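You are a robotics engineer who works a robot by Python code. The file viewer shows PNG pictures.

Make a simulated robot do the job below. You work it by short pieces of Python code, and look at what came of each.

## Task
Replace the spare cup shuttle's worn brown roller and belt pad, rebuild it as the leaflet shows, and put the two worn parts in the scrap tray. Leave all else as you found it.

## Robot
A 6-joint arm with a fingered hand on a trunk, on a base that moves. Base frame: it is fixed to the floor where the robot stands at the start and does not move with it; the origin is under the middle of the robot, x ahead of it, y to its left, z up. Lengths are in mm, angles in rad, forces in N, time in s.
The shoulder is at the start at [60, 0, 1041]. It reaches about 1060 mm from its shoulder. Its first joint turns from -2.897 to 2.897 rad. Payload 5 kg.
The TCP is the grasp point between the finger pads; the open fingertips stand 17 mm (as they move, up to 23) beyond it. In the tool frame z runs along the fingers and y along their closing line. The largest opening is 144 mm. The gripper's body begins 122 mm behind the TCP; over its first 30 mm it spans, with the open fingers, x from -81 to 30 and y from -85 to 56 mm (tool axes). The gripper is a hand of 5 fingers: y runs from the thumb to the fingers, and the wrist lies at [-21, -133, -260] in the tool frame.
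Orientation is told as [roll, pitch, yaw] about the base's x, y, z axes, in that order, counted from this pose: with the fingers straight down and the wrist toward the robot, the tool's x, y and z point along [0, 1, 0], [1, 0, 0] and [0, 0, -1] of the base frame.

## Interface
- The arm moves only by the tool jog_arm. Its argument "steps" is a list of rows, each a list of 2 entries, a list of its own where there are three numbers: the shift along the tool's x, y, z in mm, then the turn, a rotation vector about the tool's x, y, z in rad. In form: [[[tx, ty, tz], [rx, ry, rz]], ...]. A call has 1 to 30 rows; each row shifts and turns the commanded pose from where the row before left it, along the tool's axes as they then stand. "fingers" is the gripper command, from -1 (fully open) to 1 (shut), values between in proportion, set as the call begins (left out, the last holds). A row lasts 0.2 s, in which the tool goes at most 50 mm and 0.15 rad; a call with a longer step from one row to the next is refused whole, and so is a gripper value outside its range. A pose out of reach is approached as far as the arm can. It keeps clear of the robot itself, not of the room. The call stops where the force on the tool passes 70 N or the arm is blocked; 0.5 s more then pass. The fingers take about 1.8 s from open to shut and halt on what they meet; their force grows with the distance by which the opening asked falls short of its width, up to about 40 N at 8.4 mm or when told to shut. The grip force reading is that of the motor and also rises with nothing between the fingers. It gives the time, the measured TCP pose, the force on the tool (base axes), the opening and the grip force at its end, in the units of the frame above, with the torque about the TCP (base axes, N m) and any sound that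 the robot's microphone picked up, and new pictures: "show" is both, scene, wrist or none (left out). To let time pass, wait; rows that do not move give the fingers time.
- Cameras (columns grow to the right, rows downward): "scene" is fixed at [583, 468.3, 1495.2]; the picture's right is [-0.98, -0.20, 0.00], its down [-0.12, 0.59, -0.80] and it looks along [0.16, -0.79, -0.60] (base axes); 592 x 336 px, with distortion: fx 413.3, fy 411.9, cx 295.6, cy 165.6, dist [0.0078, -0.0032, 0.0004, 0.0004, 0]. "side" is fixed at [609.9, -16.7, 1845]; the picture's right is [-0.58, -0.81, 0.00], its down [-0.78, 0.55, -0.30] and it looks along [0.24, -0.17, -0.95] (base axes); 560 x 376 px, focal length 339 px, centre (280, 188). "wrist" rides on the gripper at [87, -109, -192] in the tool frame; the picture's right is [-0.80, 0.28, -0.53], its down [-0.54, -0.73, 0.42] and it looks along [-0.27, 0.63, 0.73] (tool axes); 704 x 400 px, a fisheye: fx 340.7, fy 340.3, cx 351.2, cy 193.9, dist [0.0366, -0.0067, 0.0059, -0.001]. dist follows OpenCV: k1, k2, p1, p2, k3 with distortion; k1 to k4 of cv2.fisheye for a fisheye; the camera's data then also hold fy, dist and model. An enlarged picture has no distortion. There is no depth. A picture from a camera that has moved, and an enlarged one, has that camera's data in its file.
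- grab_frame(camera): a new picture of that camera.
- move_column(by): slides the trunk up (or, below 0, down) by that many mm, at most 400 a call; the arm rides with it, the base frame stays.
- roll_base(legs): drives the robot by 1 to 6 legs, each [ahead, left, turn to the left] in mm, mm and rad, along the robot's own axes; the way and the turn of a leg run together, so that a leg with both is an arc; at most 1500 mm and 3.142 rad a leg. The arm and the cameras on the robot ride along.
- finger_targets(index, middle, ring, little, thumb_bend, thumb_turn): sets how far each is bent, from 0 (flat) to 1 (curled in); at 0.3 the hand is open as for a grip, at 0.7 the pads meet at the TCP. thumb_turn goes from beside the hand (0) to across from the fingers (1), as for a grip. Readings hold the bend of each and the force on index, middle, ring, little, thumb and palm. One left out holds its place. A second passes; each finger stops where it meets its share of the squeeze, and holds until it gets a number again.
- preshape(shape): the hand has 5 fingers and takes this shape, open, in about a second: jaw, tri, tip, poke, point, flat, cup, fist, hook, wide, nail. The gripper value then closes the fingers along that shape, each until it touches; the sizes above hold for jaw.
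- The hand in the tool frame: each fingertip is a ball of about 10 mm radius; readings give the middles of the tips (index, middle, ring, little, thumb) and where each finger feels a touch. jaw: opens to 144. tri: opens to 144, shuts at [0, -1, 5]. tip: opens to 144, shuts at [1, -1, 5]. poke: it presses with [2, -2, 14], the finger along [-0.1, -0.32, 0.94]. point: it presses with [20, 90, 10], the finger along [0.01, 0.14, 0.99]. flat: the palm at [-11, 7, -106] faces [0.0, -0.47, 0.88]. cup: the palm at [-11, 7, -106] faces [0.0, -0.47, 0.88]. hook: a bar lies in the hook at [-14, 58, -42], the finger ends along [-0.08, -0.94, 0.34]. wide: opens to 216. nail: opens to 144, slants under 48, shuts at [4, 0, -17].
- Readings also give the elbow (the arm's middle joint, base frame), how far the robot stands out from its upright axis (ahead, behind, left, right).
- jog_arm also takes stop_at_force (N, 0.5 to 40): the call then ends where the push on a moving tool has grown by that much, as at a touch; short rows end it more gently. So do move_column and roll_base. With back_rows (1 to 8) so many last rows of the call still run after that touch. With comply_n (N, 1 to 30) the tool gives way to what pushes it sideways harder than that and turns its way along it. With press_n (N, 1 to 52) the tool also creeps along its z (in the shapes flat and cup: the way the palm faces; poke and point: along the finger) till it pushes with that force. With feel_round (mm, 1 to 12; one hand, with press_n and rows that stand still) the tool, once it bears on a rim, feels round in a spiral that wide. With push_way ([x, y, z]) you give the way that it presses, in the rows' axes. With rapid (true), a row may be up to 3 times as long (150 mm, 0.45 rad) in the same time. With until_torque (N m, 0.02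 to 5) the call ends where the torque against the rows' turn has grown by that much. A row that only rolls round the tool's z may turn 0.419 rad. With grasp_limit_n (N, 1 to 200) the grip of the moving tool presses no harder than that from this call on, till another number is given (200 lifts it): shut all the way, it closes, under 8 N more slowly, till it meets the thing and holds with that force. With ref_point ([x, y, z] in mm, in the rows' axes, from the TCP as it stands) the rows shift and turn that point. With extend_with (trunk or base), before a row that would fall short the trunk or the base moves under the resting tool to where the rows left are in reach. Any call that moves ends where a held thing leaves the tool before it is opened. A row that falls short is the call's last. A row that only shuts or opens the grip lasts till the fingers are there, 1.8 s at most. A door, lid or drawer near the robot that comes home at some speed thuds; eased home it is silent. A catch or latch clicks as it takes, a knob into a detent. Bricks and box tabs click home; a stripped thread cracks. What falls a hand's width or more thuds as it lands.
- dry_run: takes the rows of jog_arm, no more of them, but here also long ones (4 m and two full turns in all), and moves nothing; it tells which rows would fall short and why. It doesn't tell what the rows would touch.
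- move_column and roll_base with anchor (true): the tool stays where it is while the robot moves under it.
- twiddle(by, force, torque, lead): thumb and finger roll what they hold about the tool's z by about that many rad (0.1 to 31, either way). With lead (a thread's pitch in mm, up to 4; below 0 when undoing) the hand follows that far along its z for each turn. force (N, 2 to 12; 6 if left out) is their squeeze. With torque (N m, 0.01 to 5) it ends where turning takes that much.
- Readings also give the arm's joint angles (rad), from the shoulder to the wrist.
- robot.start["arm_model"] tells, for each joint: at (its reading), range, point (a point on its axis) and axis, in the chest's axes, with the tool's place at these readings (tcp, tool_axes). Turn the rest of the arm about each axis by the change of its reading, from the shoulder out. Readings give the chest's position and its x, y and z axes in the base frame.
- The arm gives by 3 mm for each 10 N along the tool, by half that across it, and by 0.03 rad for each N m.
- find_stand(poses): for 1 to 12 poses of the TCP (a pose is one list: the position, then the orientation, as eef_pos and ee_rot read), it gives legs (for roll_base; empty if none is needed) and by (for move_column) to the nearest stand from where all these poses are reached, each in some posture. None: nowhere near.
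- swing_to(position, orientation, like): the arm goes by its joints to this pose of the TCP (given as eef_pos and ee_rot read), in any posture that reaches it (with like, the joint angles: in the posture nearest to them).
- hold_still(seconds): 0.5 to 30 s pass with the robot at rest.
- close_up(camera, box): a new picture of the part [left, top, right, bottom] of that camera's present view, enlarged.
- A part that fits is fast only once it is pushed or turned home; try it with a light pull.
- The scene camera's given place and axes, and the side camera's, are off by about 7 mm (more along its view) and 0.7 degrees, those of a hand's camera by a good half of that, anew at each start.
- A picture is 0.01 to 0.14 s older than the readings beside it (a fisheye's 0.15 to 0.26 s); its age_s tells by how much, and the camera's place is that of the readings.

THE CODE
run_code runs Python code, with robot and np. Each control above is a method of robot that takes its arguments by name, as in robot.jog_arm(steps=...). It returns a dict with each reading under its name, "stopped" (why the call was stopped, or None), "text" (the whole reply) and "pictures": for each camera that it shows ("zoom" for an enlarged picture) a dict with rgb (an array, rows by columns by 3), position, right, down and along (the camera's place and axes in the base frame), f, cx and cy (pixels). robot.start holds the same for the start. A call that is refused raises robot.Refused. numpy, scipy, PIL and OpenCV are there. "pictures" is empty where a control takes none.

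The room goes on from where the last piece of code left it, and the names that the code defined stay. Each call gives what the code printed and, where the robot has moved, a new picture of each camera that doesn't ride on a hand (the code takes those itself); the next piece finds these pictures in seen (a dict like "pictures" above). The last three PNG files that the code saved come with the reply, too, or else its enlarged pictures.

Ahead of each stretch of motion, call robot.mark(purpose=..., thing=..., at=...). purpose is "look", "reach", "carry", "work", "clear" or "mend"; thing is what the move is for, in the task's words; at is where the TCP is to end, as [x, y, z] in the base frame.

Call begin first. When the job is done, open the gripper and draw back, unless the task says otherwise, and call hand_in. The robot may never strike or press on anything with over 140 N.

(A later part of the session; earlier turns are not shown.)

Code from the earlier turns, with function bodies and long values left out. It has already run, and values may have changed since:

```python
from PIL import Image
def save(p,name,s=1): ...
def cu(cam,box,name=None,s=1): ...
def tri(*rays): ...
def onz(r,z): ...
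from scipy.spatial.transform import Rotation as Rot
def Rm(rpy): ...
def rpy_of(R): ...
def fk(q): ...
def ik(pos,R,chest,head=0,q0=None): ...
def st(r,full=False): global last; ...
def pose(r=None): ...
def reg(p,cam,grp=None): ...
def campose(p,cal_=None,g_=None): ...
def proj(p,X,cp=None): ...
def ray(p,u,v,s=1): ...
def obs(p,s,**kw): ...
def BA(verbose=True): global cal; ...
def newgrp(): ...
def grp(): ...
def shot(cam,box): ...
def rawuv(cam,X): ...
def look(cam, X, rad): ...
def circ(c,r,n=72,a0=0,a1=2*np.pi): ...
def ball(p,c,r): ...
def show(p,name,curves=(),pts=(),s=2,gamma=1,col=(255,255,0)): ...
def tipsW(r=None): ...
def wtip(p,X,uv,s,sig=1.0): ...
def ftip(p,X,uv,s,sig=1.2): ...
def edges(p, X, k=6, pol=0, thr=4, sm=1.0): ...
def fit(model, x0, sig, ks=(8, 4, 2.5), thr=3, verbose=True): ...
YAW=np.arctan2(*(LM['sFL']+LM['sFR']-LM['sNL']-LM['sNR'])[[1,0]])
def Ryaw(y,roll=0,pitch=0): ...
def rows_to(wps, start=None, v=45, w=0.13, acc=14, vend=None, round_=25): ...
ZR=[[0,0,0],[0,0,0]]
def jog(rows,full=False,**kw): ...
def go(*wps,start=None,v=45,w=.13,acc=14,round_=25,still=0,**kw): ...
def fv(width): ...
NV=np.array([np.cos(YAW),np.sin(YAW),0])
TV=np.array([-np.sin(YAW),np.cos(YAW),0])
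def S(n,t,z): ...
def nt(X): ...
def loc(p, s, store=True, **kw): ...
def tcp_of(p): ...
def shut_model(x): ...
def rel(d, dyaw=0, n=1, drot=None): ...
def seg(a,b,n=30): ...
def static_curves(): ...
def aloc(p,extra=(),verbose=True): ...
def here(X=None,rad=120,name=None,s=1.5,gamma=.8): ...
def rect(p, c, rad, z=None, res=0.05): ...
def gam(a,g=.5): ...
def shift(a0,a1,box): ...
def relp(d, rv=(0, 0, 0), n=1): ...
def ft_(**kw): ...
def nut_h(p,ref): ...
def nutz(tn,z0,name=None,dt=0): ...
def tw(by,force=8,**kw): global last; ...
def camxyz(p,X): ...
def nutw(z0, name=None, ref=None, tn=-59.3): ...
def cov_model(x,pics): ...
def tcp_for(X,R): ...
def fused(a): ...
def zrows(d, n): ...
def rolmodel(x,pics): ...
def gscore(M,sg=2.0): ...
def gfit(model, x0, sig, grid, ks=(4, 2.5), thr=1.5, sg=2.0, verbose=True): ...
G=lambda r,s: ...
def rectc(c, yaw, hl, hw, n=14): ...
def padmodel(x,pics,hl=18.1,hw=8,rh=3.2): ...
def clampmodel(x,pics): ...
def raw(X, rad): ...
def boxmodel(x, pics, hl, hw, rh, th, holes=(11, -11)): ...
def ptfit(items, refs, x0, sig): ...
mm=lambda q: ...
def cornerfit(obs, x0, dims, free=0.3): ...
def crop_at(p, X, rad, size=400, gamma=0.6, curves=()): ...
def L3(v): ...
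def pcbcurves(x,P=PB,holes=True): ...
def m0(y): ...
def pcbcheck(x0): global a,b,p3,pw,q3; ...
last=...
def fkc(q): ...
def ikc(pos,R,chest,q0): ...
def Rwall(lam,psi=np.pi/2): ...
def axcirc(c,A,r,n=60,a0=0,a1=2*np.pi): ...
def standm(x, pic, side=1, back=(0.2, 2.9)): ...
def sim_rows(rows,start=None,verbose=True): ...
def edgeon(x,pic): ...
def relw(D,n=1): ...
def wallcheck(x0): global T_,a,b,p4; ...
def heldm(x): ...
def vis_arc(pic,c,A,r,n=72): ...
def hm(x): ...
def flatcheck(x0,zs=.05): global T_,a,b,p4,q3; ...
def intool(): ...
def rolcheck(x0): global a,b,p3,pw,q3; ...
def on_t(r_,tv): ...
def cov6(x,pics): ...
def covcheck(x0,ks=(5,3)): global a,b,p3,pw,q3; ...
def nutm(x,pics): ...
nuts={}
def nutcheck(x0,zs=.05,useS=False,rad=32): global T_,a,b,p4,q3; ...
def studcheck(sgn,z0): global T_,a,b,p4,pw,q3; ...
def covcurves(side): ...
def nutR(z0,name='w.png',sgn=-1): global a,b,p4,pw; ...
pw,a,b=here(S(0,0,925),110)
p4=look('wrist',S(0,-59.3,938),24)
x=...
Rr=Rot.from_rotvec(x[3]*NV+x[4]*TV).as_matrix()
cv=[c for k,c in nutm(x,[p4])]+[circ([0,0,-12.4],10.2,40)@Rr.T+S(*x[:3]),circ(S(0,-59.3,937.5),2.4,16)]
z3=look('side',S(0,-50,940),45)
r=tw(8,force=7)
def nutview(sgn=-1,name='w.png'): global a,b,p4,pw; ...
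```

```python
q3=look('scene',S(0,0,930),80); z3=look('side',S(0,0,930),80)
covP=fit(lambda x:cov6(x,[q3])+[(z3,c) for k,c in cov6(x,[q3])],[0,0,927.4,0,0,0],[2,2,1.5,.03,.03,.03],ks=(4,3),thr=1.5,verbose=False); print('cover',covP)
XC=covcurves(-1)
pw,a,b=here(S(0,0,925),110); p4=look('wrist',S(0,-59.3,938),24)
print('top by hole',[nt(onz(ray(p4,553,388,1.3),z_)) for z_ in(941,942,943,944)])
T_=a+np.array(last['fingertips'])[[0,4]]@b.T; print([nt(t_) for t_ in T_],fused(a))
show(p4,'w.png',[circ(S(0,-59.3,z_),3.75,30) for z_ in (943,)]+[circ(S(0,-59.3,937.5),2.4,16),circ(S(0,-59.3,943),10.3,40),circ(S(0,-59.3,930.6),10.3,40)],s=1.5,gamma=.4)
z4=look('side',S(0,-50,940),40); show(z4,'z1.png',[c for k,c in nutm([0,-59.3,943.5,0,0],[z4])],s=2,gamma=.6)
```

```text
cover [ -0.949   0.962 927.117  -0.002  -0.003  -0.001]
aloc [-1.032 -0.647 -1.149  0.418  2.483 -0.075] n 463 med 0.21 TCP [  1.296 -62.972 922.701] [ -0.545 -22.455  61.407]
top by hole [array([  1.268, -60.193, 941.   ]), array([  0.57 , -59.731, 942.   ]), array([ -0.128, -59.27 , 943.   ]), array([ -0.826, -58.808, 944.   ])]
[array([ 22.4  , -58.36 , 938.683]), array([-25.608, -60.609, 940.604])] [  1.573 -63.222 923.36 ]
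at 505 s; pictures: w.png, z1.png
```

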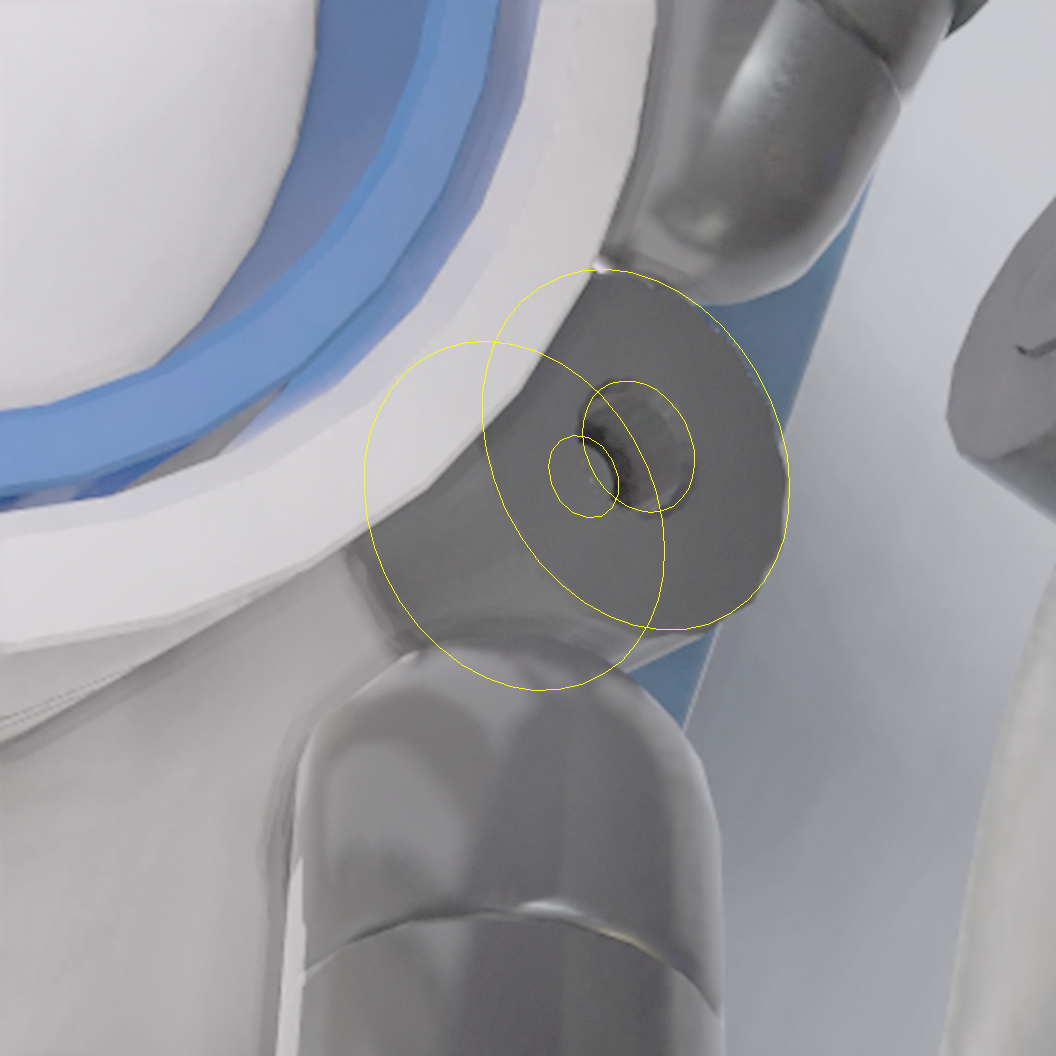

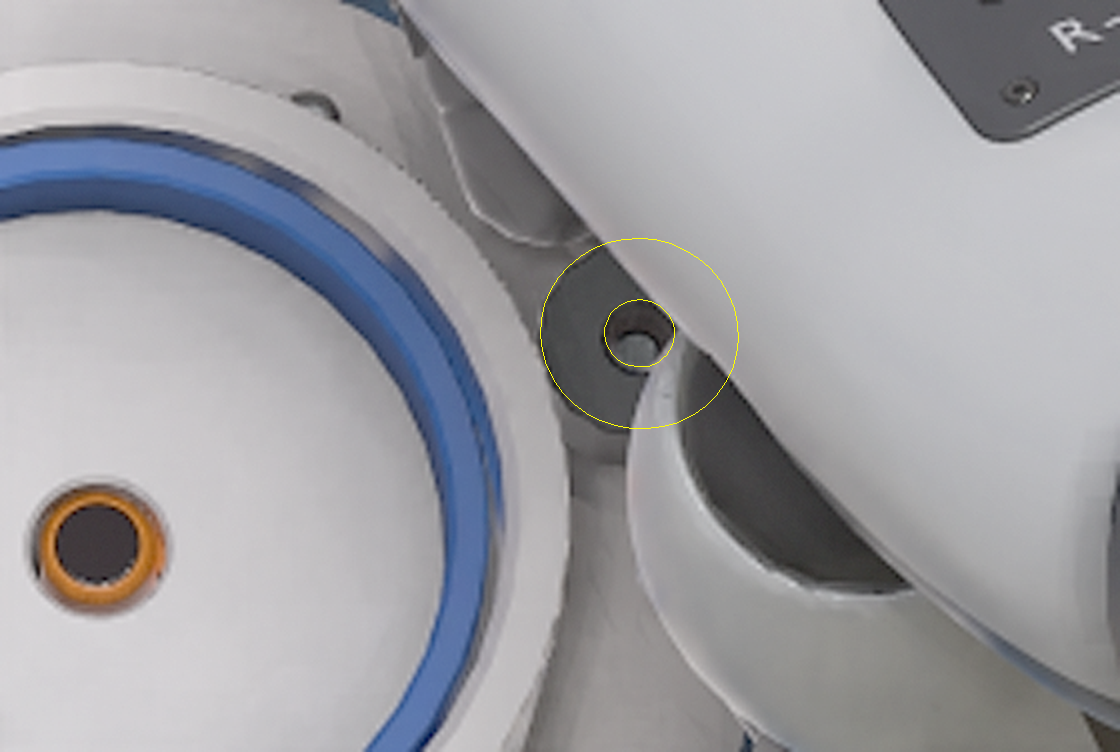

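```python
r=jog(relp((0,-2.5,-.4),(0,0,-.065),n=2)+[ZR,ZR],ref_point=[3.5,-1.2,-17])
pw,a,b=here(S(0,0,925),110); print(fused(a),[nt(t_) for t_ in a+np.array(last['fingertips'])[[0,4]]@b.T])
r=tw(8,force=7)
def nutview(sgn=-1,name='w.png',z0=941.5):
    global pw,a,b,p4,covP,XC
    q3=look('scene',S(0,0,930),80)
    pw,a,b=here(S(0,0,925),110); X=S(0,sgn*59.3,938); p4=look('wrist',X,24)
    x=gfit(lambda x:[(p4,circ(S(0,sgn*59.3,x[0]),3.8,30)),(p4,circ(S(0,sgn*59.3,x[0]),10.2,40,3.4,6.6))],[z0],[2],{0:np.arange(-3,3.1,.3)},ks=(6,4),sg=4,thr=.7)
    show(p4,name,[circ(S(0,sgn*59.3,x[0]),3.8,30),circ(S(0,sgn*59.3,x[0]),10.2,40),circ(S(0,sgn*59.3,937.5),2.4,16)],s=1.3,gamma=.4); print('nut top',x[0],'TCP',fused(a)); return x[0]
zn=nutview()
```

```text
t 506.3 pos [781.6, -225.4, 924.1] rot [0.004, -0.023, -0.262] F [1.1, 0.9, -0.9] T [-0.01, 0.02, 0.01] w 26.4 gf 0.0 ff [0.1, 0.1, 0.0, 0.0, 0.0, 0.0] stop None 
  >> ['mean force: [0.08, -0.24, -0.39]', "joints allow a turn about the tool's z of: [0.0, -1.92]"]
aloc [-0.442 -0.924 -0.319  0.363  1.295 -0.26 ] n 479 med 0.24 TCP [  1.233 -66.611 922.985] [  1.912 -20.394  -1.175]
[  1.287 -66.61  923.474] [array([ 25.109, -63.869, 939.28 ]), array([-24.028, -64.416, 940.577])]
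t 513.6 rolled 1.257 strokes 2 stop it turns too hard, or the strokes slip, at about 0.25 N m w 23.0 F [-0.7, 0.9, 0.0] []
aloc [-0.076 -0.172 -0.619 -0.651  2.525 -0.02 ] n 476 med 0.18 TCP [  1.094 -65.832 922.428] [ -0.645 -22.333  -2.255]
fit [942.493] n 59 med 1.71 sd [0.075]
nut top 942.4927276242388 TCP [  1.359 -66.005 922.531]
at 514 s; pictures: scene, side, w.png
```

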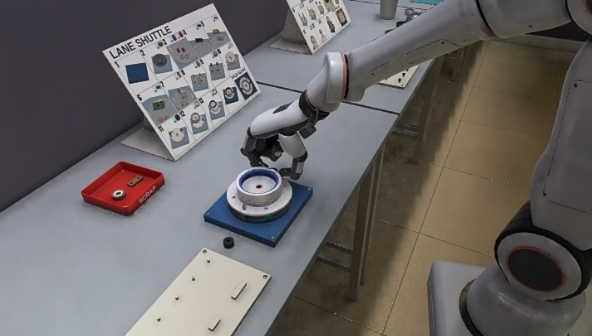

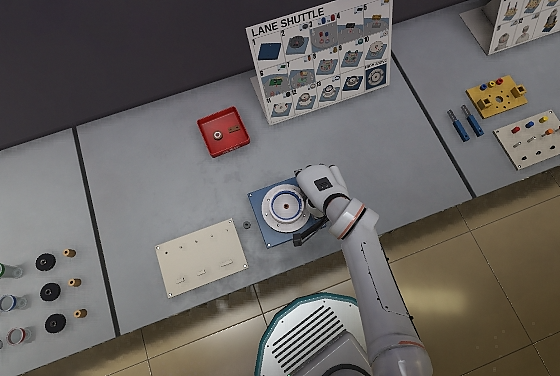

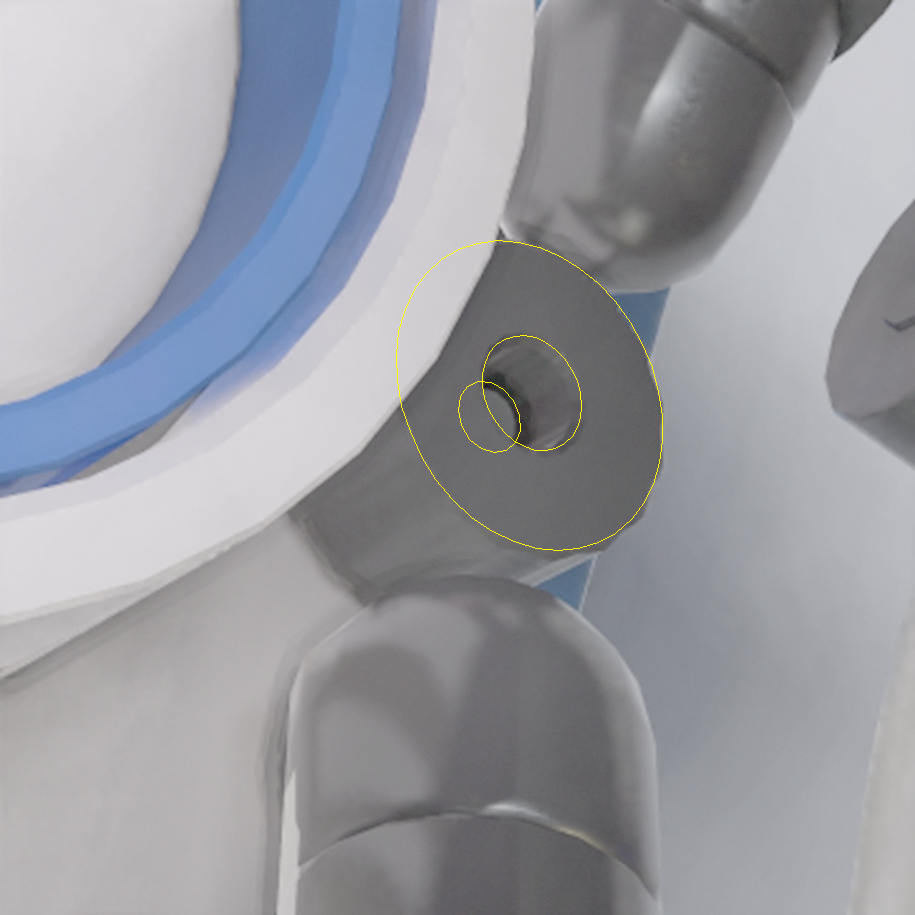

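```python
from scipy.ndimage import map_coordinates,gaussian_filter
def flutes(p,z,sgn=-1,a0=3.6,a1=6.9):
    g_=gaussian_filter(np.asarray(p['rgb']).astype(float),(1,1,0)); th=np.linspace(a0,a1,330); rr=np.linspace(9,11.6,53); out=[]
    for t_ in th:
        uv=proj(p,S(0,sgn*59.3,z)+np.c_[rr*np.cos(t_),rr*np.sin(t_),0*rr]); v=np.stack([map_coordinates(g_[...,k],[uv[:,1],uv[:,0]],order=1) for k in range(3)],1)
        d=np.linalg.norm(np.gradient(v,axis=0),axis=1); w=d**3; out.append((rr*w).sum()/w.sum())
    return th,np.array(out)
pBefore=p4
r=jog(relp((0,1.5,.6))+[ZR,ZR,ZR],fingers=1,grasp_limit_n=7)
pw,a,b=here(S(0,0,925),110); pPin=look('wrist',S(0,-59.3,938),24)
ref=b.T@(S(0,-59.3,940)-a); print(ref)
r=jog([[[0,0,0],[0,0,.04]]]*3+[ZR,ZR],ref_point=ref.round(2).tolist(),until_torque=.25)
pw,a,b=here(S(0,0,925),110); pTurn=look('wrist',S(0,-59.3,938),24)
W=Image.new('RGB',(1350,450))
for i,pp in enumerate((pBefore,pPin,pTurn)): W.paste(crop_at(pp,S(0,-59.3,942.5),15,450,gamma=.4,curves=[circ(S(0,-59.3,942.5),10.8,17)]),(450*i,0))
W.save('cmp.png')
```

```text
t 514.9 pos [781.5, -224.6, 923.7] rot [0.0, -0.027, -0.262] F [0.2, -0.9, -0.1] T [0.02, -0.03, 0.0] w 14.3 gf 6.8 ff [6.0, 0.1, 0.0, 0.1, 5.1, 0.0] stop None 
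  >> ['mean force: [0.27, -0.81, 0.33]', 'touch: [[5.3, 8.8, -15.6], -, -, -, [4.3, -11.5, -17.2]]', "joints allow a turn about the tool's z of: [0.0, -1.92]"]
aloc [-0.227  0.106 -1.164 -1.868  3.356  0.559] n 472 med 0.29 TCP [  1.275 -65.07  922.691] [  0.12  -21.205  -3.241]
[  5.768  -0.926 -17.332]
t 516.4 pos [781.0, -224.1, 924.4] rot [0.004, -0.025, -0.379] F [0.1, -0.1, -0.2] T [0.01, 0.01, 0.02] w 15.0 gf 2.8 ff [3.9, 0.0, 0.0, 0.0, 3.4, 0.0] stop None 
  >> ['mean force: [-0.21, -1.44, 0.0]', 'touch: [[3.8, 9.0, -16.1], -, -, -, [2.8, -11.5, -17.7]]', "joints allow a turn about the tool's z of: [0.0, 0.0]"]
aloc [ 0.397  0.188 -0.38  -0.178  2.256  0.167] n 483 med 0.27 TCP [  0.655 -64.77  922.852] [   3.878  -21.254 -120.801]
at 516 s; pictures: scene, side, cmp.png
```

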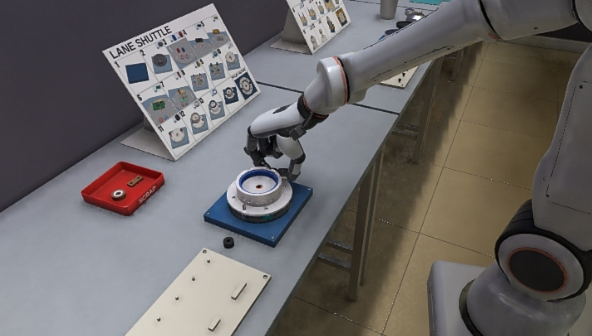

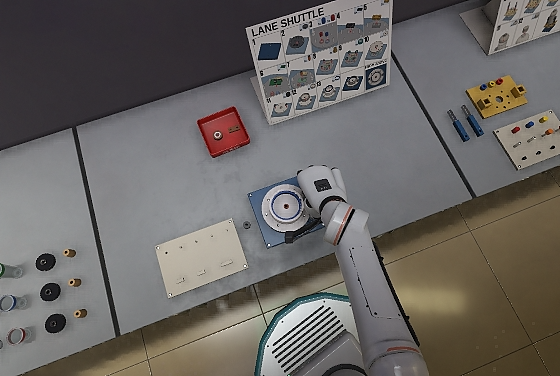

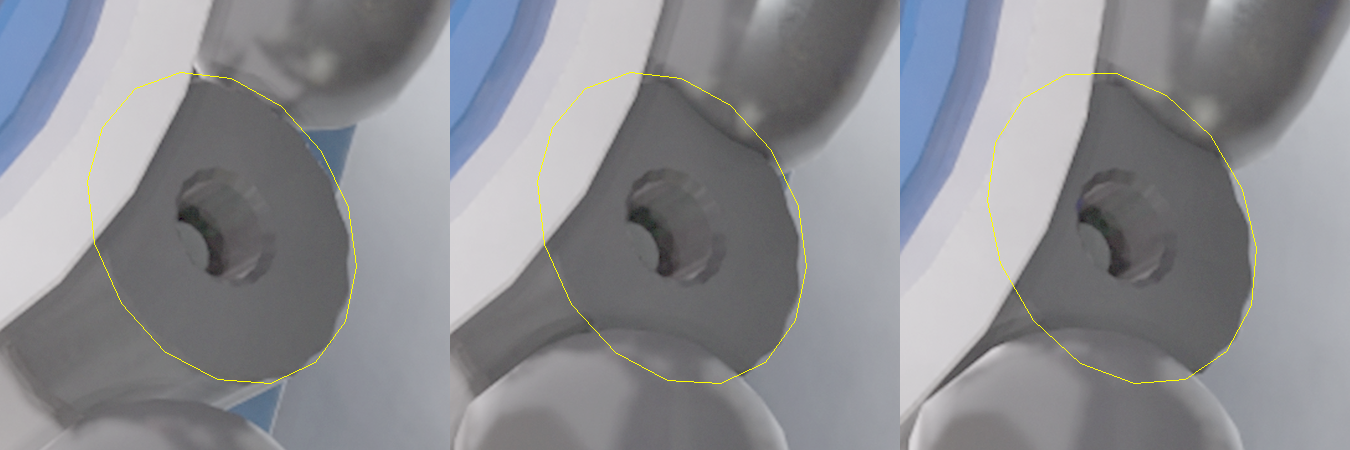

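```python
print(fused(a),[nt(t_) for t_ in a+np.array(last['fingertips'])[[0,4]]@b.T])
r=tw(1.9,force=8)
print(r['text'][-200:])
q3=look('scene',S(0,0,930),80); z3=look('side',S(0,0,930),80)
covP=fit(lambda x:cov6(x,[q3])+[(z3,c) for k,c in cov6(x,[q3])],covP,[2,2,1.5,.03,.03,.03],ks=(4,3),thr=1.5,verbose=False); print('cover',covP); XC=covcurves(-1)
zn=nutview(z0=942.3)
```

```text
[  0.625 -64.954 923.601] [array([ 17.776, -63.587, 939.327]), array([-20.557, -59.547, 940.806])]
t 521.4 rolled 1.309 strokes 2 stop it turns too hard, or the strokes slip, at about 0.21 N m w 23.1 F [0.5, 0.4, 0.4] []
8, 1.2, 1039.9]
chest axes: [[1.0, -0.0011, -0.0005], [0.0011, 1.0, 0.0001], [0.0005, -0.0001, 1.0]]
fingers rolled: 1.309
strokes: 2
stopped: it turns too hard, or the strokes slip, at about 0.21 N m
cover [ -0.917   0.966 927.123  -0.001  -0.005  -0.001]
aloc [-1.446 -0.636 -0.87  -2.334  2.256  0.196] n 475 med 0.28 TCP [  0.652 -64.082 923.348] [   3.823  -22.802 -122.03 ]
fit [942.176] n 59 med 1.41 sd [0.077]
nut top 942.1763538410829 TCP [  0.621 -64.334 924.039]
at 521 s; pictures: scene, side, w.png
```

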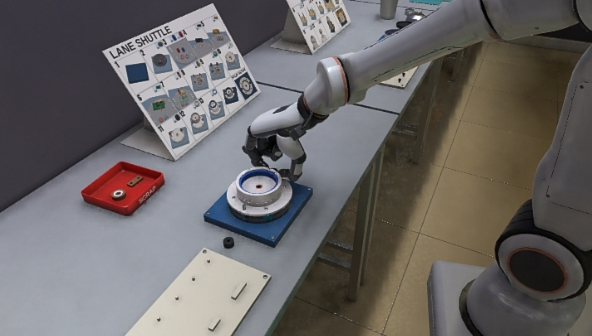

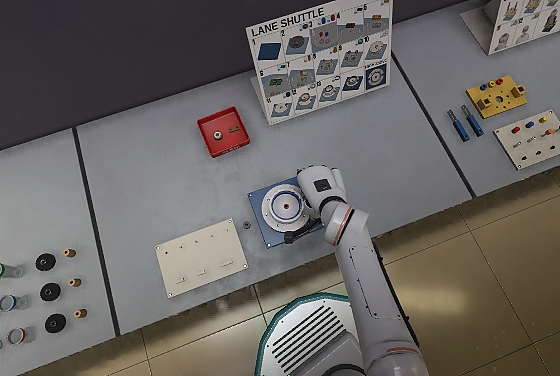

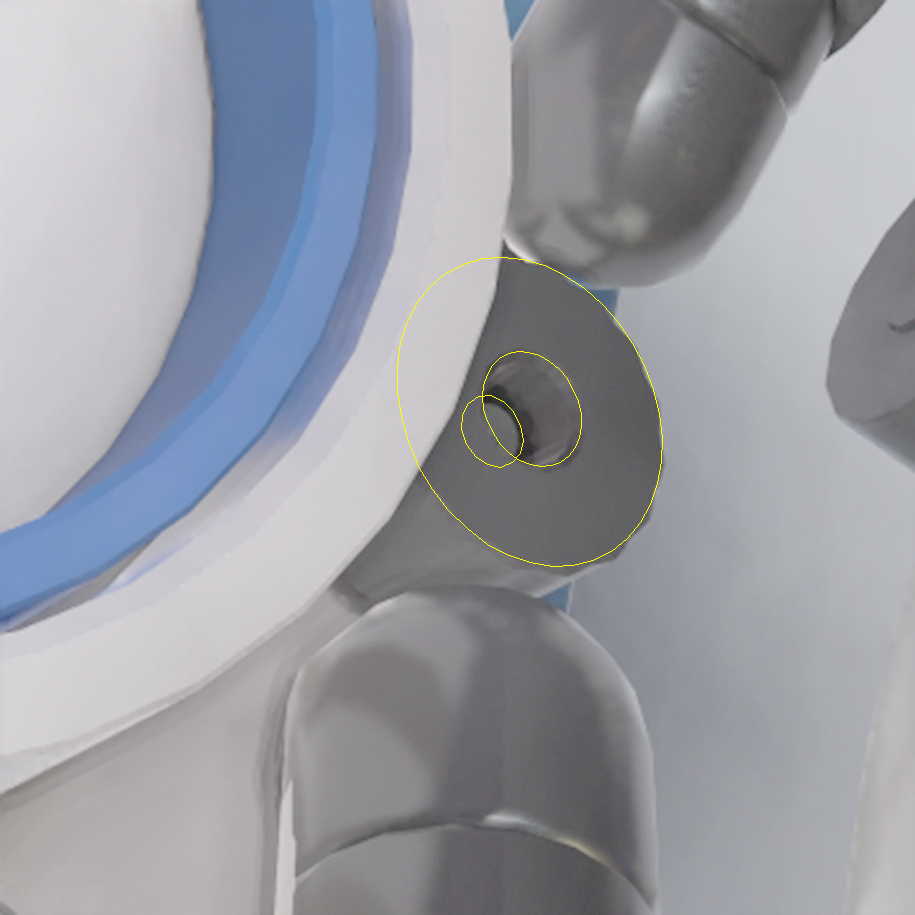

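```python
ref=b.T@(S(0,-59.3,940)-a)
r=jog(relp((0,-1.3,-1.0),(0,0,-.14),n=2)+[ZR,ZR],ref_point=ref.round(2).tolist())
pw,a,b=here(S(0,0,925),110); print(fused(a),[nt(t_) for t_ in a+np.array(last['fingertips'])[[0,4]]@b.T])
r=tw(8,force=8)
zn=nutview(z0=941.5)
```

```text
t 522.4 pos [780.3, -224.5, 922.3] rot [0.001, -0.029, -0.522] F [-0.4, -0.3, -0.1] T [0.02, 0.01, 0.05] w 26.5 gf 0.0 ff [0.1, 0.0, 0.1, 0.0, 0.1, 0.0] stop None 
  >> ['mean force: [-0.34, -0.05, 0.06]', "joints allow a turn about the tool's z of: [0.0, 0.0]"]
aloc [-2.108 -0.42  -0.331  0.214 -0.213 -0.361] n 492 med 0.27 TCP [ -0.296 -66.185 922.701] [   0.633  -27.558 -263.839]
[ -0.231 -66.157 922.28 ] [array([ 23.532, -69.11 , 938.764]), array([-24.379, -56.066, 940.096])]
t 549.4 rolled 7.941 strokes 12 stop None w 21.4 F [-0.3, 0.4, 0.1] []
aloc [-1.505 -0.357 -0.655 -0.283 -0.236 -0.482] n 482 med 0.25 TCP [ -0.002 -65.875 922.164] [  -0.448  -27.488 -263.252]
fit [940.446] n 52 med 1.51 sd [0.075]
nut top 940.4464683193328 TCP [ -0.079 -65.865 921.885]
at 549 s; pictures: scene, side, w.png
```

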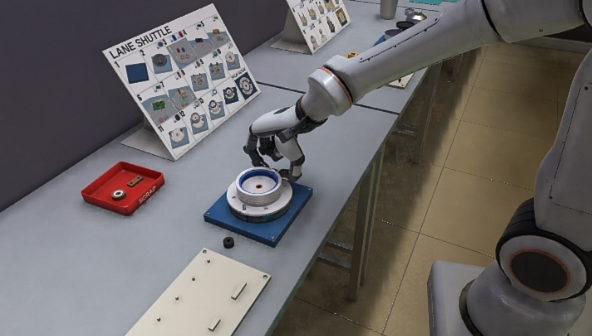

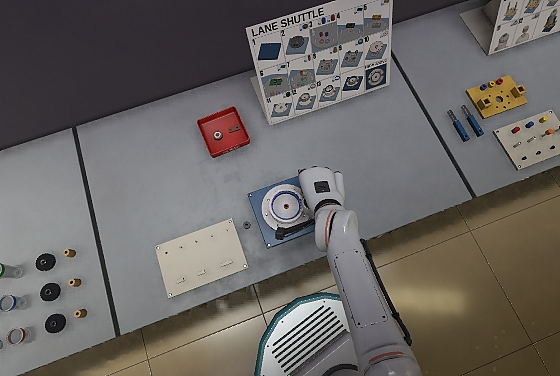

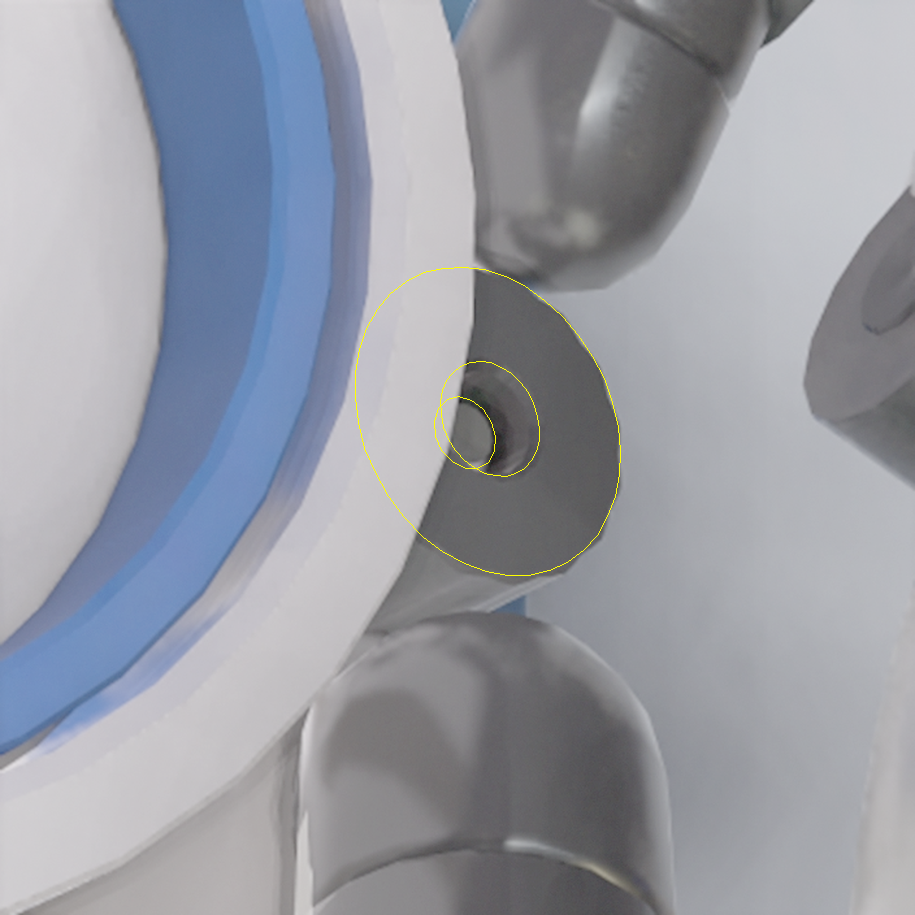

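```python
r=tw(8,force=8)
zn=nutview(z0=939.8)
print([l for l in r['text'].split('\n')][-5:])
```

```text
t 570.2 rolled 6.213 strokes 9 stop it turns too hard, or the strokes slip, at about 0.12 N m w 24.4 F [-0.9, -0.6, -0.8] []
aloc [-1.855  1.392 -0.504 -1.729 -0.24   0.138] n 495 med 0.30 TCP [ -0.058 -64.859 922.232] [   0.555  -26.623 -263.251]
fit [939.476] n 48 med 1.94 sd [0.124]
nut top 939.4759888586772 TCP [  0.037 -65.112 922.753]
['chest position: [249.8, 1.3, 1039.9]', 'chest axes: [[1.0, -0.001, -0.0005], [0.001, 1.0, 0.0001], [0.0005, -0.0001, 1.0]]', 'fingers rolled: 6.213', 'strokes: 9', 'stopped: it turns too hard, or the strokes slip, at about 0.12 N m']
at 570 s; pictures: scene, side, w.png
```

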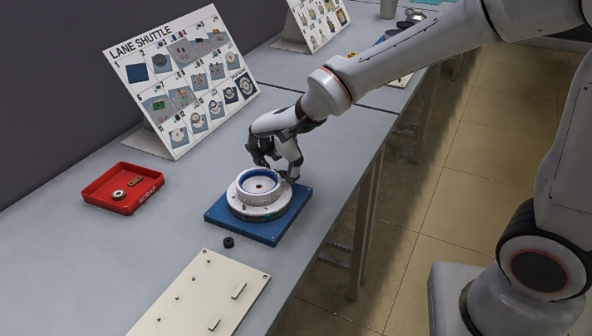

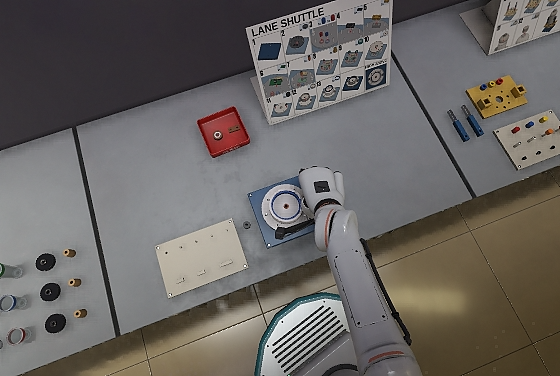

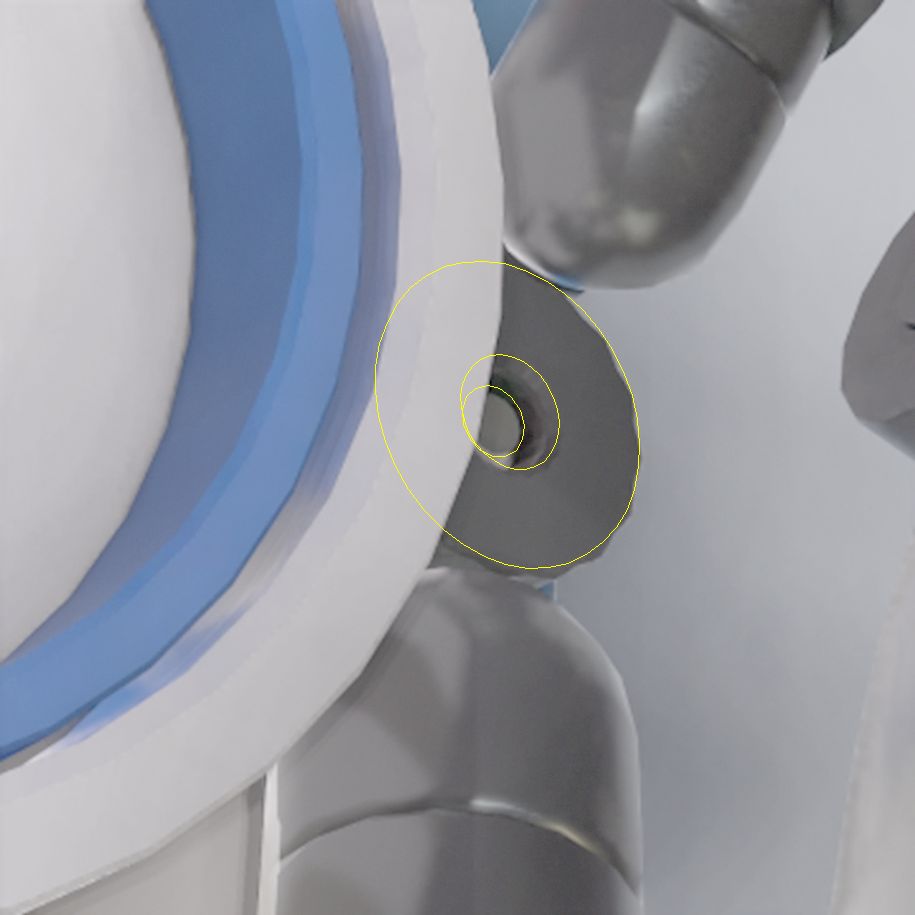

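```python
print(last['fingertips'],last['finger forces'],[nt(t_) for t_ in a+np.array(last['fingertips'])[[0,4]]@b.T])
ref=b.T@(S(0,-59.3,938)-a)
r=jog(relp((0,1.5,-.5),(0,0,.24),n=3)+[ZR],ref_point=ref.round(2).tolist(),fingers=fv(26))
r=jog([ZR]*3,fingers=1,grasp_limit_n=11)
pw,a,b=here(S(0,0,925),110); pPin=look('wrist',S(0,-59.3,938),24); print(fused(a),last['fingertips'])
ref=b.T@(S(0,-59.3,938)-a)
r=jog([[[0,0,0],[0,0,.03]]]*7+[ZR,ZR],ref_point=ref.round(2).tolist(),until_torque=.15)
pw,a,b=here(S(0,0,925),110); pTurn=look('wrist',S(0,-59.3,938),24)
W=Image.new('RGB',(1200,600))
for i,pp in enumerate((pPin,pTurn)): W.paste(crop_at(pp,S(0,-59.3,939.5),17,600,gamma=.4,curves=[circ(S(0,-59.3,939.5),10.8,17)]),(600*i,0))
W.save('cmp.png')
```

```text
[[3.9, 22.0, -15.7], [-11.9, -4.2, -72.2], [-36.0, -8.9, -83.4], [-52.2, -9.0, -91.3], [2.8, -23.9, -18.7]] [0.0, 0.1, 0.1, 0.0, 0.0, 0.1] [array([ 21.786, -66.716, 938.514]), array([-22.881, -55.819, 940.29 ])]
t 571.3 pos [782.0, -223.5, 921.9] rot [0.003, -0.027, -0.282] F [-0.4, -0.4, 0.0] T [0.01, -0.03, -0.01] w 25.8 gf 0.0 ff [0.0, 0.0, 0.0, 0.1, 0.1, 0.0] stop None 
  >> ["joints allow a turn about the tool's z of: [0.0, 0.0]"]
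t 573.0 pos [782.1, -223.5, 921.9] rot [0.003, -0.026, -0.286] F [0.5, 0.0, 0.4] T [-0.01, 0.02, -0.03] w 14.5 gf 11.1 ff [9.3, 0.0, 0.1, 0.0, 8.6, 0.1] stop None 
  >> ['mean force: [0.08, -0.07, 0.0]', 'touch: [[3.3, 9.1, -16.4], -, -, -, [3.4, -10.6, -16.4]]', "joints allow a turn about the tool's z of: [0.0, 0.0]"]
aloc [-0.861  0.162 -1.75  -1.488  0.255  0.173] n 475 med 0.24 TCP [  1.136 -63.948 921.718] [  3.112 -25.346 -26.216]
[  1.213 -64.122 921.647] [[4.0, 15.4, -15.6], [-12.7, -5.8, -80.0], [-35.2, -9.0, -90.1], [-50.4, -9.4, -98.3], [3.9, -20.7, -18.1]]
t 574.9 pos [780.9, -223.1, 922.9] rot [0.008, -0.025, -0.493] F [1.1, 0.1, 1.5] T [0.03, -0.01, 0.09] w 14.4 gf 11.4 ff [10.0, 0.2, 0.1, 0.0, 9.6, 0.0] stop None 
  >> ['mean force: [1.07, -0.59, 0.34]', 'touch: [[3.8, 9.0, -15.8], -, -, -, [2.6, -11.7, -16.7]]', "joints allow a turn about the tool's z of: [0.0, 0.0]"]
aloc [-0.914  0.369 -1.646 -4.507 -0.198 -0.281] n 498 med 0.24 TCP [  0.051 -64.075 921.837] [   2.68   -24.222 -232.347]
at 575 s; pictures: scene, side, cmp.png
```

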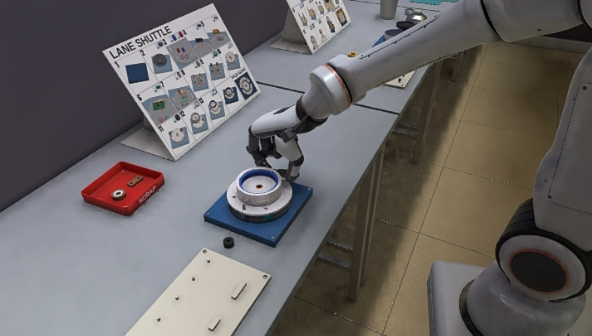

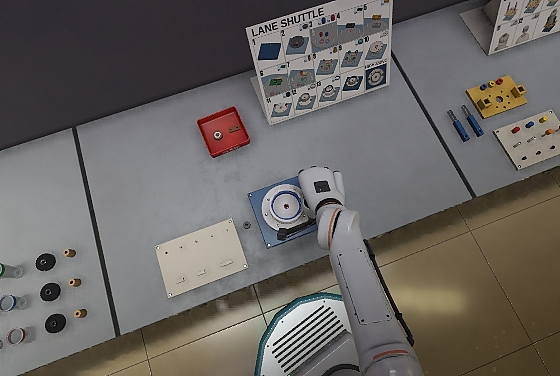

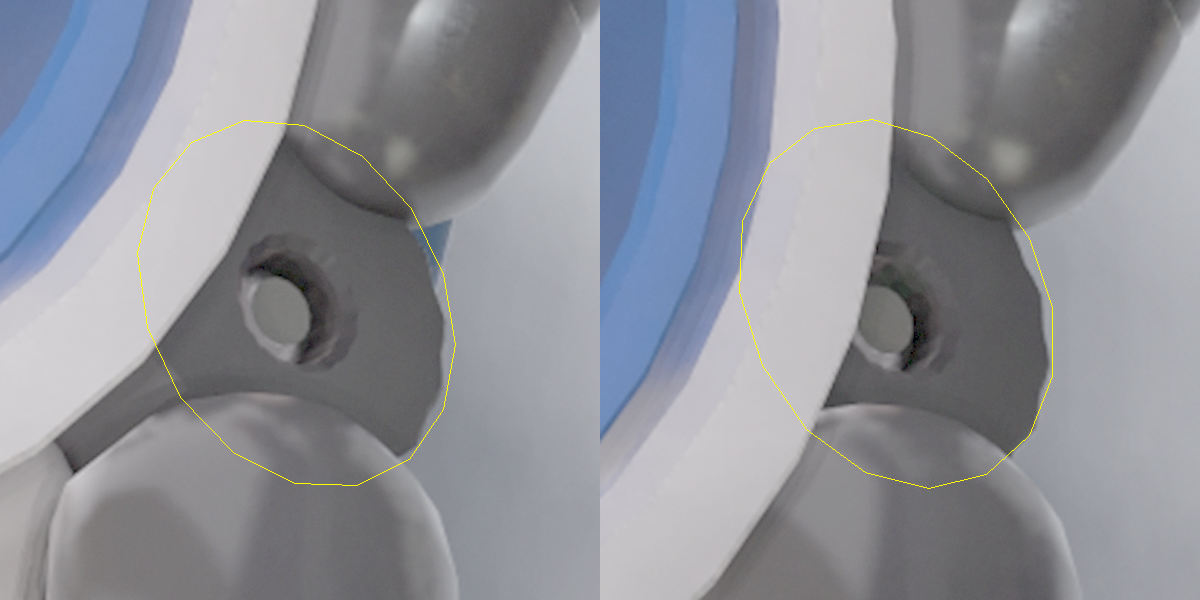

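```python
r=jog([ZR]+relp((0,-1.8,0),(0,0,-.03))+[ZR],fingers=fv(24),ref_point=ref.round(2).tolist())
r=tw(4,force=12)
zn=nutview(z0=939.5)
```

```text
t 576.8 pos [779.9, -224.4, 921.3] rot [0.008, -0.026, -0.52] F [0.0, -0.6, 0.2] T [-0.02, 0.0, -0.03] w 23.6 gf 0.0 ff [0.0, 0.0, 0.0, 0.0, 0.1, 0.1] stop None 
  >> ["joints allow a turn about the tool's z of: [0.0, 0.0]"]
t 601.8 rolled 3.979 strokes 11 stop None w 20.6 F [-0.2, -0.6, 0.1] []
aloc [-0.252  1.67  -1.697 -1.159  0.259  0.278] n 491 med 0.26 TCP [ -0.352 -65.971 921.503] [   3.808  -22.654 -261.295]
fit [939.444] n 44 med 1.5 sd [0.079]
nut top 939.4435178135171 TCP [ -0.401 -66.005 921.141]
at 602 s; pictures: scene, side, w.png
```

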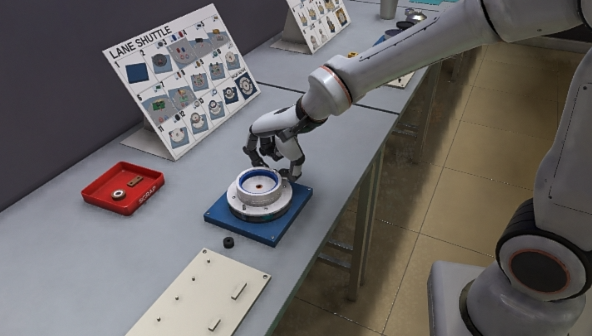

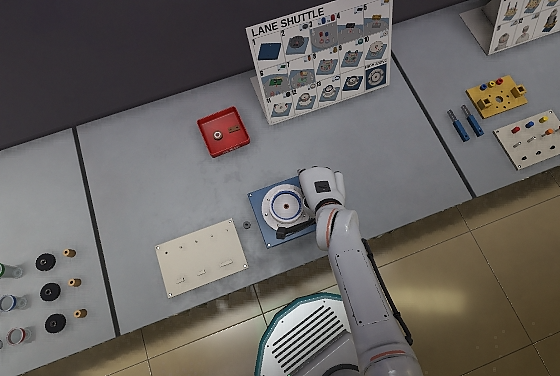

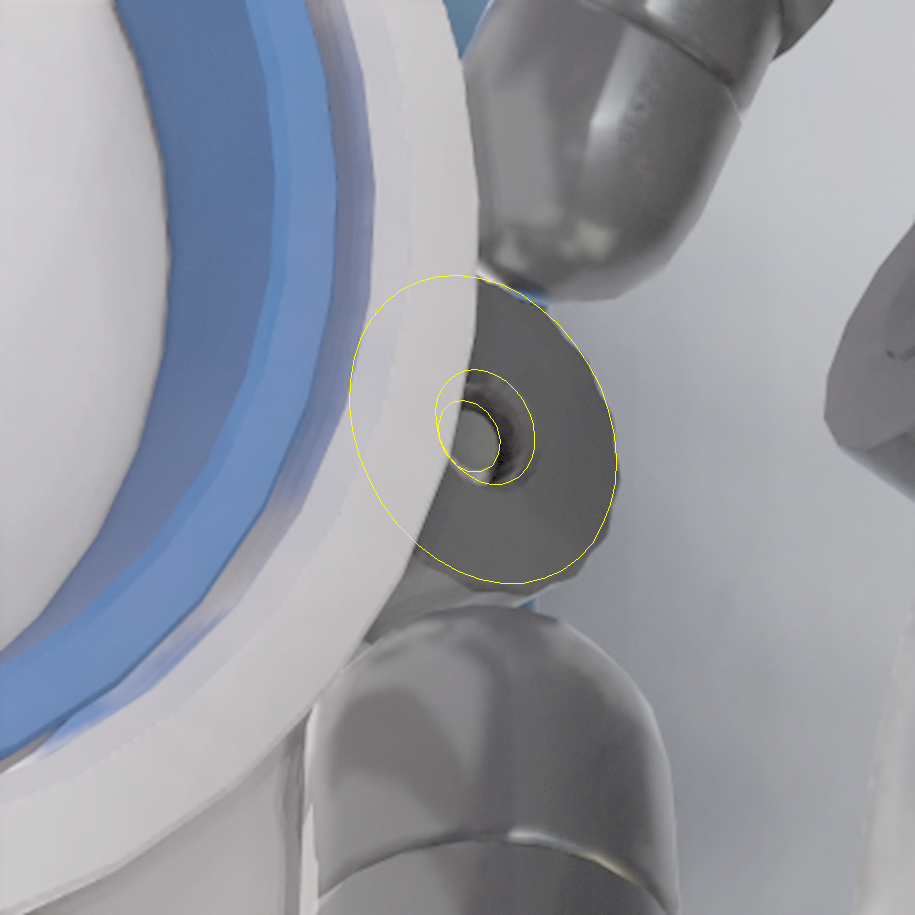

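```python
robot.mark(purpose='clear',thing='right thumb nut',at=S(0,-67,968).tolist())
RL=Rm([-.13,-.025,YAW]); nL=S(*nuts['L'][:3]); PR=np.array([2.7,-1.2,-17.0])
fin=S(nuts['L'][0],nuts['L'][1],891.6)-RL@PR; h=fin+L3([1.,1.,20])
tp,Rp=pose()
rows1=rows_to([(tp+L3([0,-2,48]),None)],v=25,acc=10)
r=jog(rows1,fingers=fv(26))
robot.mark(purpose='reach',thing='left thumb nut',at=fin.tolist())
tp,Rp=pose(); up=h.copy(); up[2]=970
rows=rows_to([(up,RL),(h,RL)],v=38,acc=12,round_=22)+[ZR,ZR]
sim_rows(rows); dr=robot.dry_run(steps=rows)['text']; print(dr[:100])
if dr.startswith('every row'):
    r=jog(rows,fingers=fv(29),grasp_limit_n=200)
    xn=nutcheck([nuts['L'][0],nuts['L'][1],893.8,0,0])
    q3=look('scene',S(0,80,925),70); show(q3,'s.png',s=1.8,gamma=.7)
```

```text
t 603.0 pos [779.8, -226.6, 970.3] rot [0.008, -0.026, -0.52] F [-0.4, -0.8, -0.1] T [-0.02, 0.0, 0.0] w 26.2 gf 0.0 ff [0.0, 0.0, 0.0, 0.1, 0.0, 0.0] stop None 
  >> ["joints allow a turn about the tool's z of: [0.0, 0.0]"]
[  1. -60. 970.] [ 0.47 -0.1   0.    2.19 -0.18  0.44 -0.02] 0.0 max n 71.0 min z 953.0
[  1. -42. 970.] [ 0.42 -0.11  0.    2.2  -0.24  0.44  0.05] 0.0 max n 71.0 min z 952.0
[  2. -13. 970.] [ 0.34 -0.12  0.    2.2  -0.35  0.45  0.16] 0.0 max n 72.0 min z 952.0
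[  2.  23. 970.] [ 0.25 -0.12  0.    2.21 -0.47  0.47  0.28] 0.0 max n 71.0 min z 952.0
[  3.  59. 970.] [ 0.15 -0.11  0.    2.2  -0.58  0.5   0.39] 0.0 max n 71.0 min z 951.0
[  3.  94. 970.] [ 0.06 -0.09  0.    2.18 -0.67  0.54  0.47] 0.0 max n 71.0 min z 951.0
[  3. 117. 950.] [ 0.   -0.05  0.    2.19 -0.77  0.51  0.59] 0.0 max n 70.0 min z 931.0
[  3. 118. 921.] [ 0.   -0.01  0.    2.22 -0.87  0.45  0.73] 0.0 max n 70.0 min z 902.0
[  3. 118. 902.] [ 0.    0.03  0.    2.24 -0.95  0.41  0.84] 0.0 max n 70.0 min z 883.0
[  3. 118. 895.] [ 0.    0.04  0.    2.25 -0.99  0.39  0.89] 0.0 max n 70.0 min z 876.0
[  3. 118. 895.] [ 0.    0.04  0.    2.25 -0.99  0.39  0.89] 0.0 max n 70.0 min z 876.0
[  3. 118. 895.] [ 0.    0.04  0.    2.25 -0.99  0.39  0.89] 0.0 max n 70.0 min z 876.0
every row is in reach
fingertips at the last pose, as now bent (base frame): [[854.0, -49.0, 911.0],
t 605.4 pos [829.2, -48.9, 893.7] rot [-0.134, -0.025, -0.265] F [-0.8, 0.7, 0.4] T [-0.01, -0.01, 0.0] w 28.1 gf 0.1 ff [0.1, 0.0, 0.0, 0.0, 0.0, 0.0] stop None 
  >> ['mean force: [0.17, -0.08, -0.32]', "joints allow a turn about the tool's z of: [3.491, 0.0]"]
fit [  1.244 122.132 893.803  -0.001  -0.026] n 68 med 1.26 sd [0.087 0.09  0.107 0.006 0.011]
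nut in tool [ 5.753 -2.383 -0.612] tips [[3.3, 25.1, -16.7], [3.0, -25.6, -18.1]] TCP [  3.584 116.333 894.009] [  3.056 117.298 893.7  ]
at 605 s; pictures: scene, side, w2.png, s.png
```

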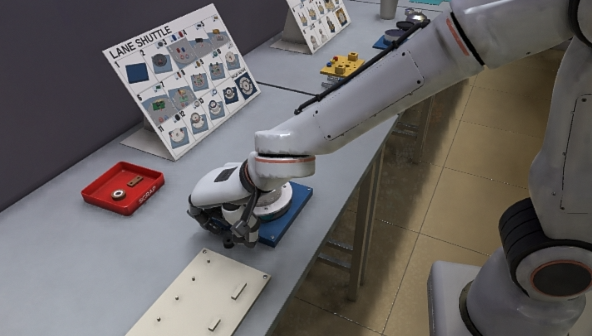

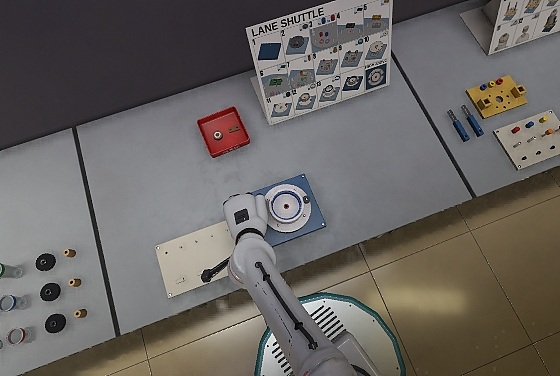

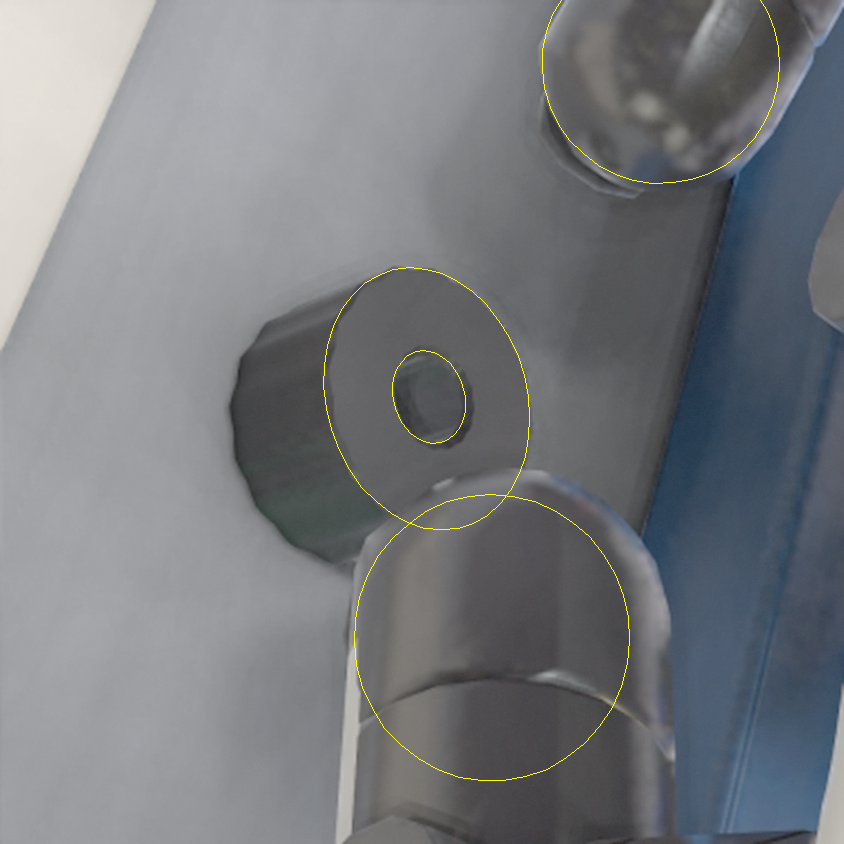

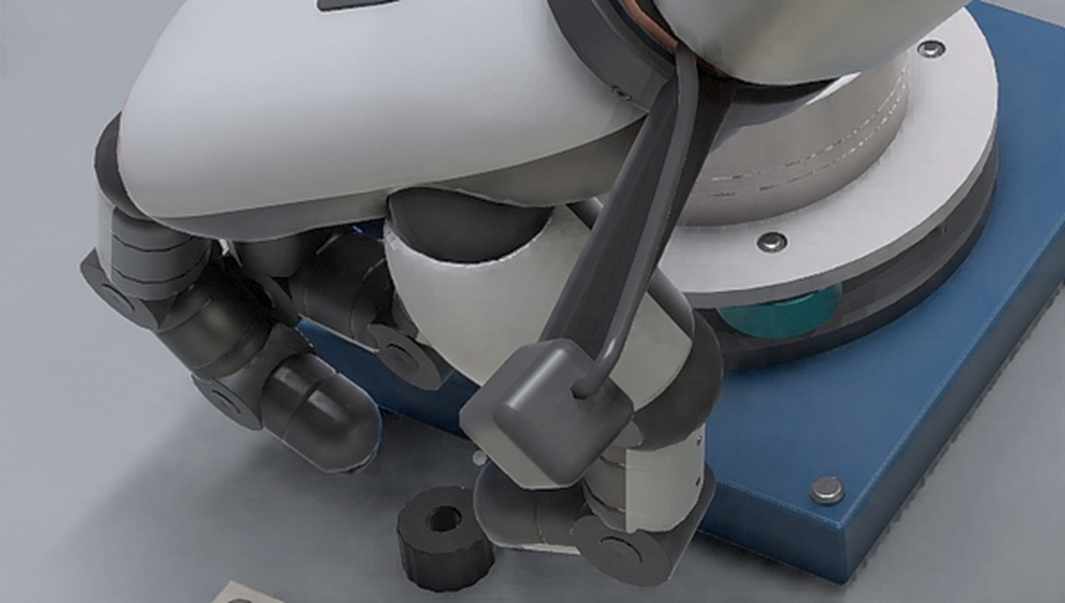

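```python
r=jog(relp((-.9,.5,-10),n=2))
r=jog(relp((0,0,-11),n=7),stop_at_force=2)
xn=nutcheck([xn[0],xn[1],893.8,0,0]); print(last['touch'])
```

```text
t 606.3 pos [829.2, -47.7, 884.7] rot [-0.132, -0.026, -0.268] F [-0.4, -0.3, 0.5] T [-0.01, 0.0, 0.02] w 28.1 gf 0.0 ff [0.0, 0.0, 0.1, 0.1, 0.1, 0.1] stop None 
  >> ["joints allow a turn about the tool's z of: [3.491, 0.0]"]
t 608.5 pos [829.4, -47.4, 874.7] rot [-0.132, -0.026, -0.268] F [-0.2, -0.2, 0.8] T [0.01, -0.02, 0.02] w 29.7 gf 0.1 ff [0.2, 0.0, 0.0, 0.0, 0.0, 0.1] stop stopped in row 7: the force on the tool changed by as much as was asked; the commanded pose now lies on the row's line, as far along as the tool got 
  >> ["joints allow a turn about the tool's z of: [3.491, 0.0]"]
fit [  0.603 122.158 893.803   0.001  -0.017] n 70 med 1.29 sd [0.092 0.103 0.107 0.006 0.01 ]
nut in tool [  2.008  -0.779 -19.461] tips [[3.3, 25.1, -16.7], [3.0, -25.6, -18.1]] TCP [  1.796 117.606 874.796] [  2.863 118.799 874.7  ]
Traceback (most recent call last):
  File "code176", line 4, in <module>
    xn=nutcheck([xn[0],xn[1],893.8,0,0]); print(last['touch'])
                                                ~~~~^^^^^^^^^
KeyError: 'touch'
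at 609 s; pictures: scene, side, w2.png
```

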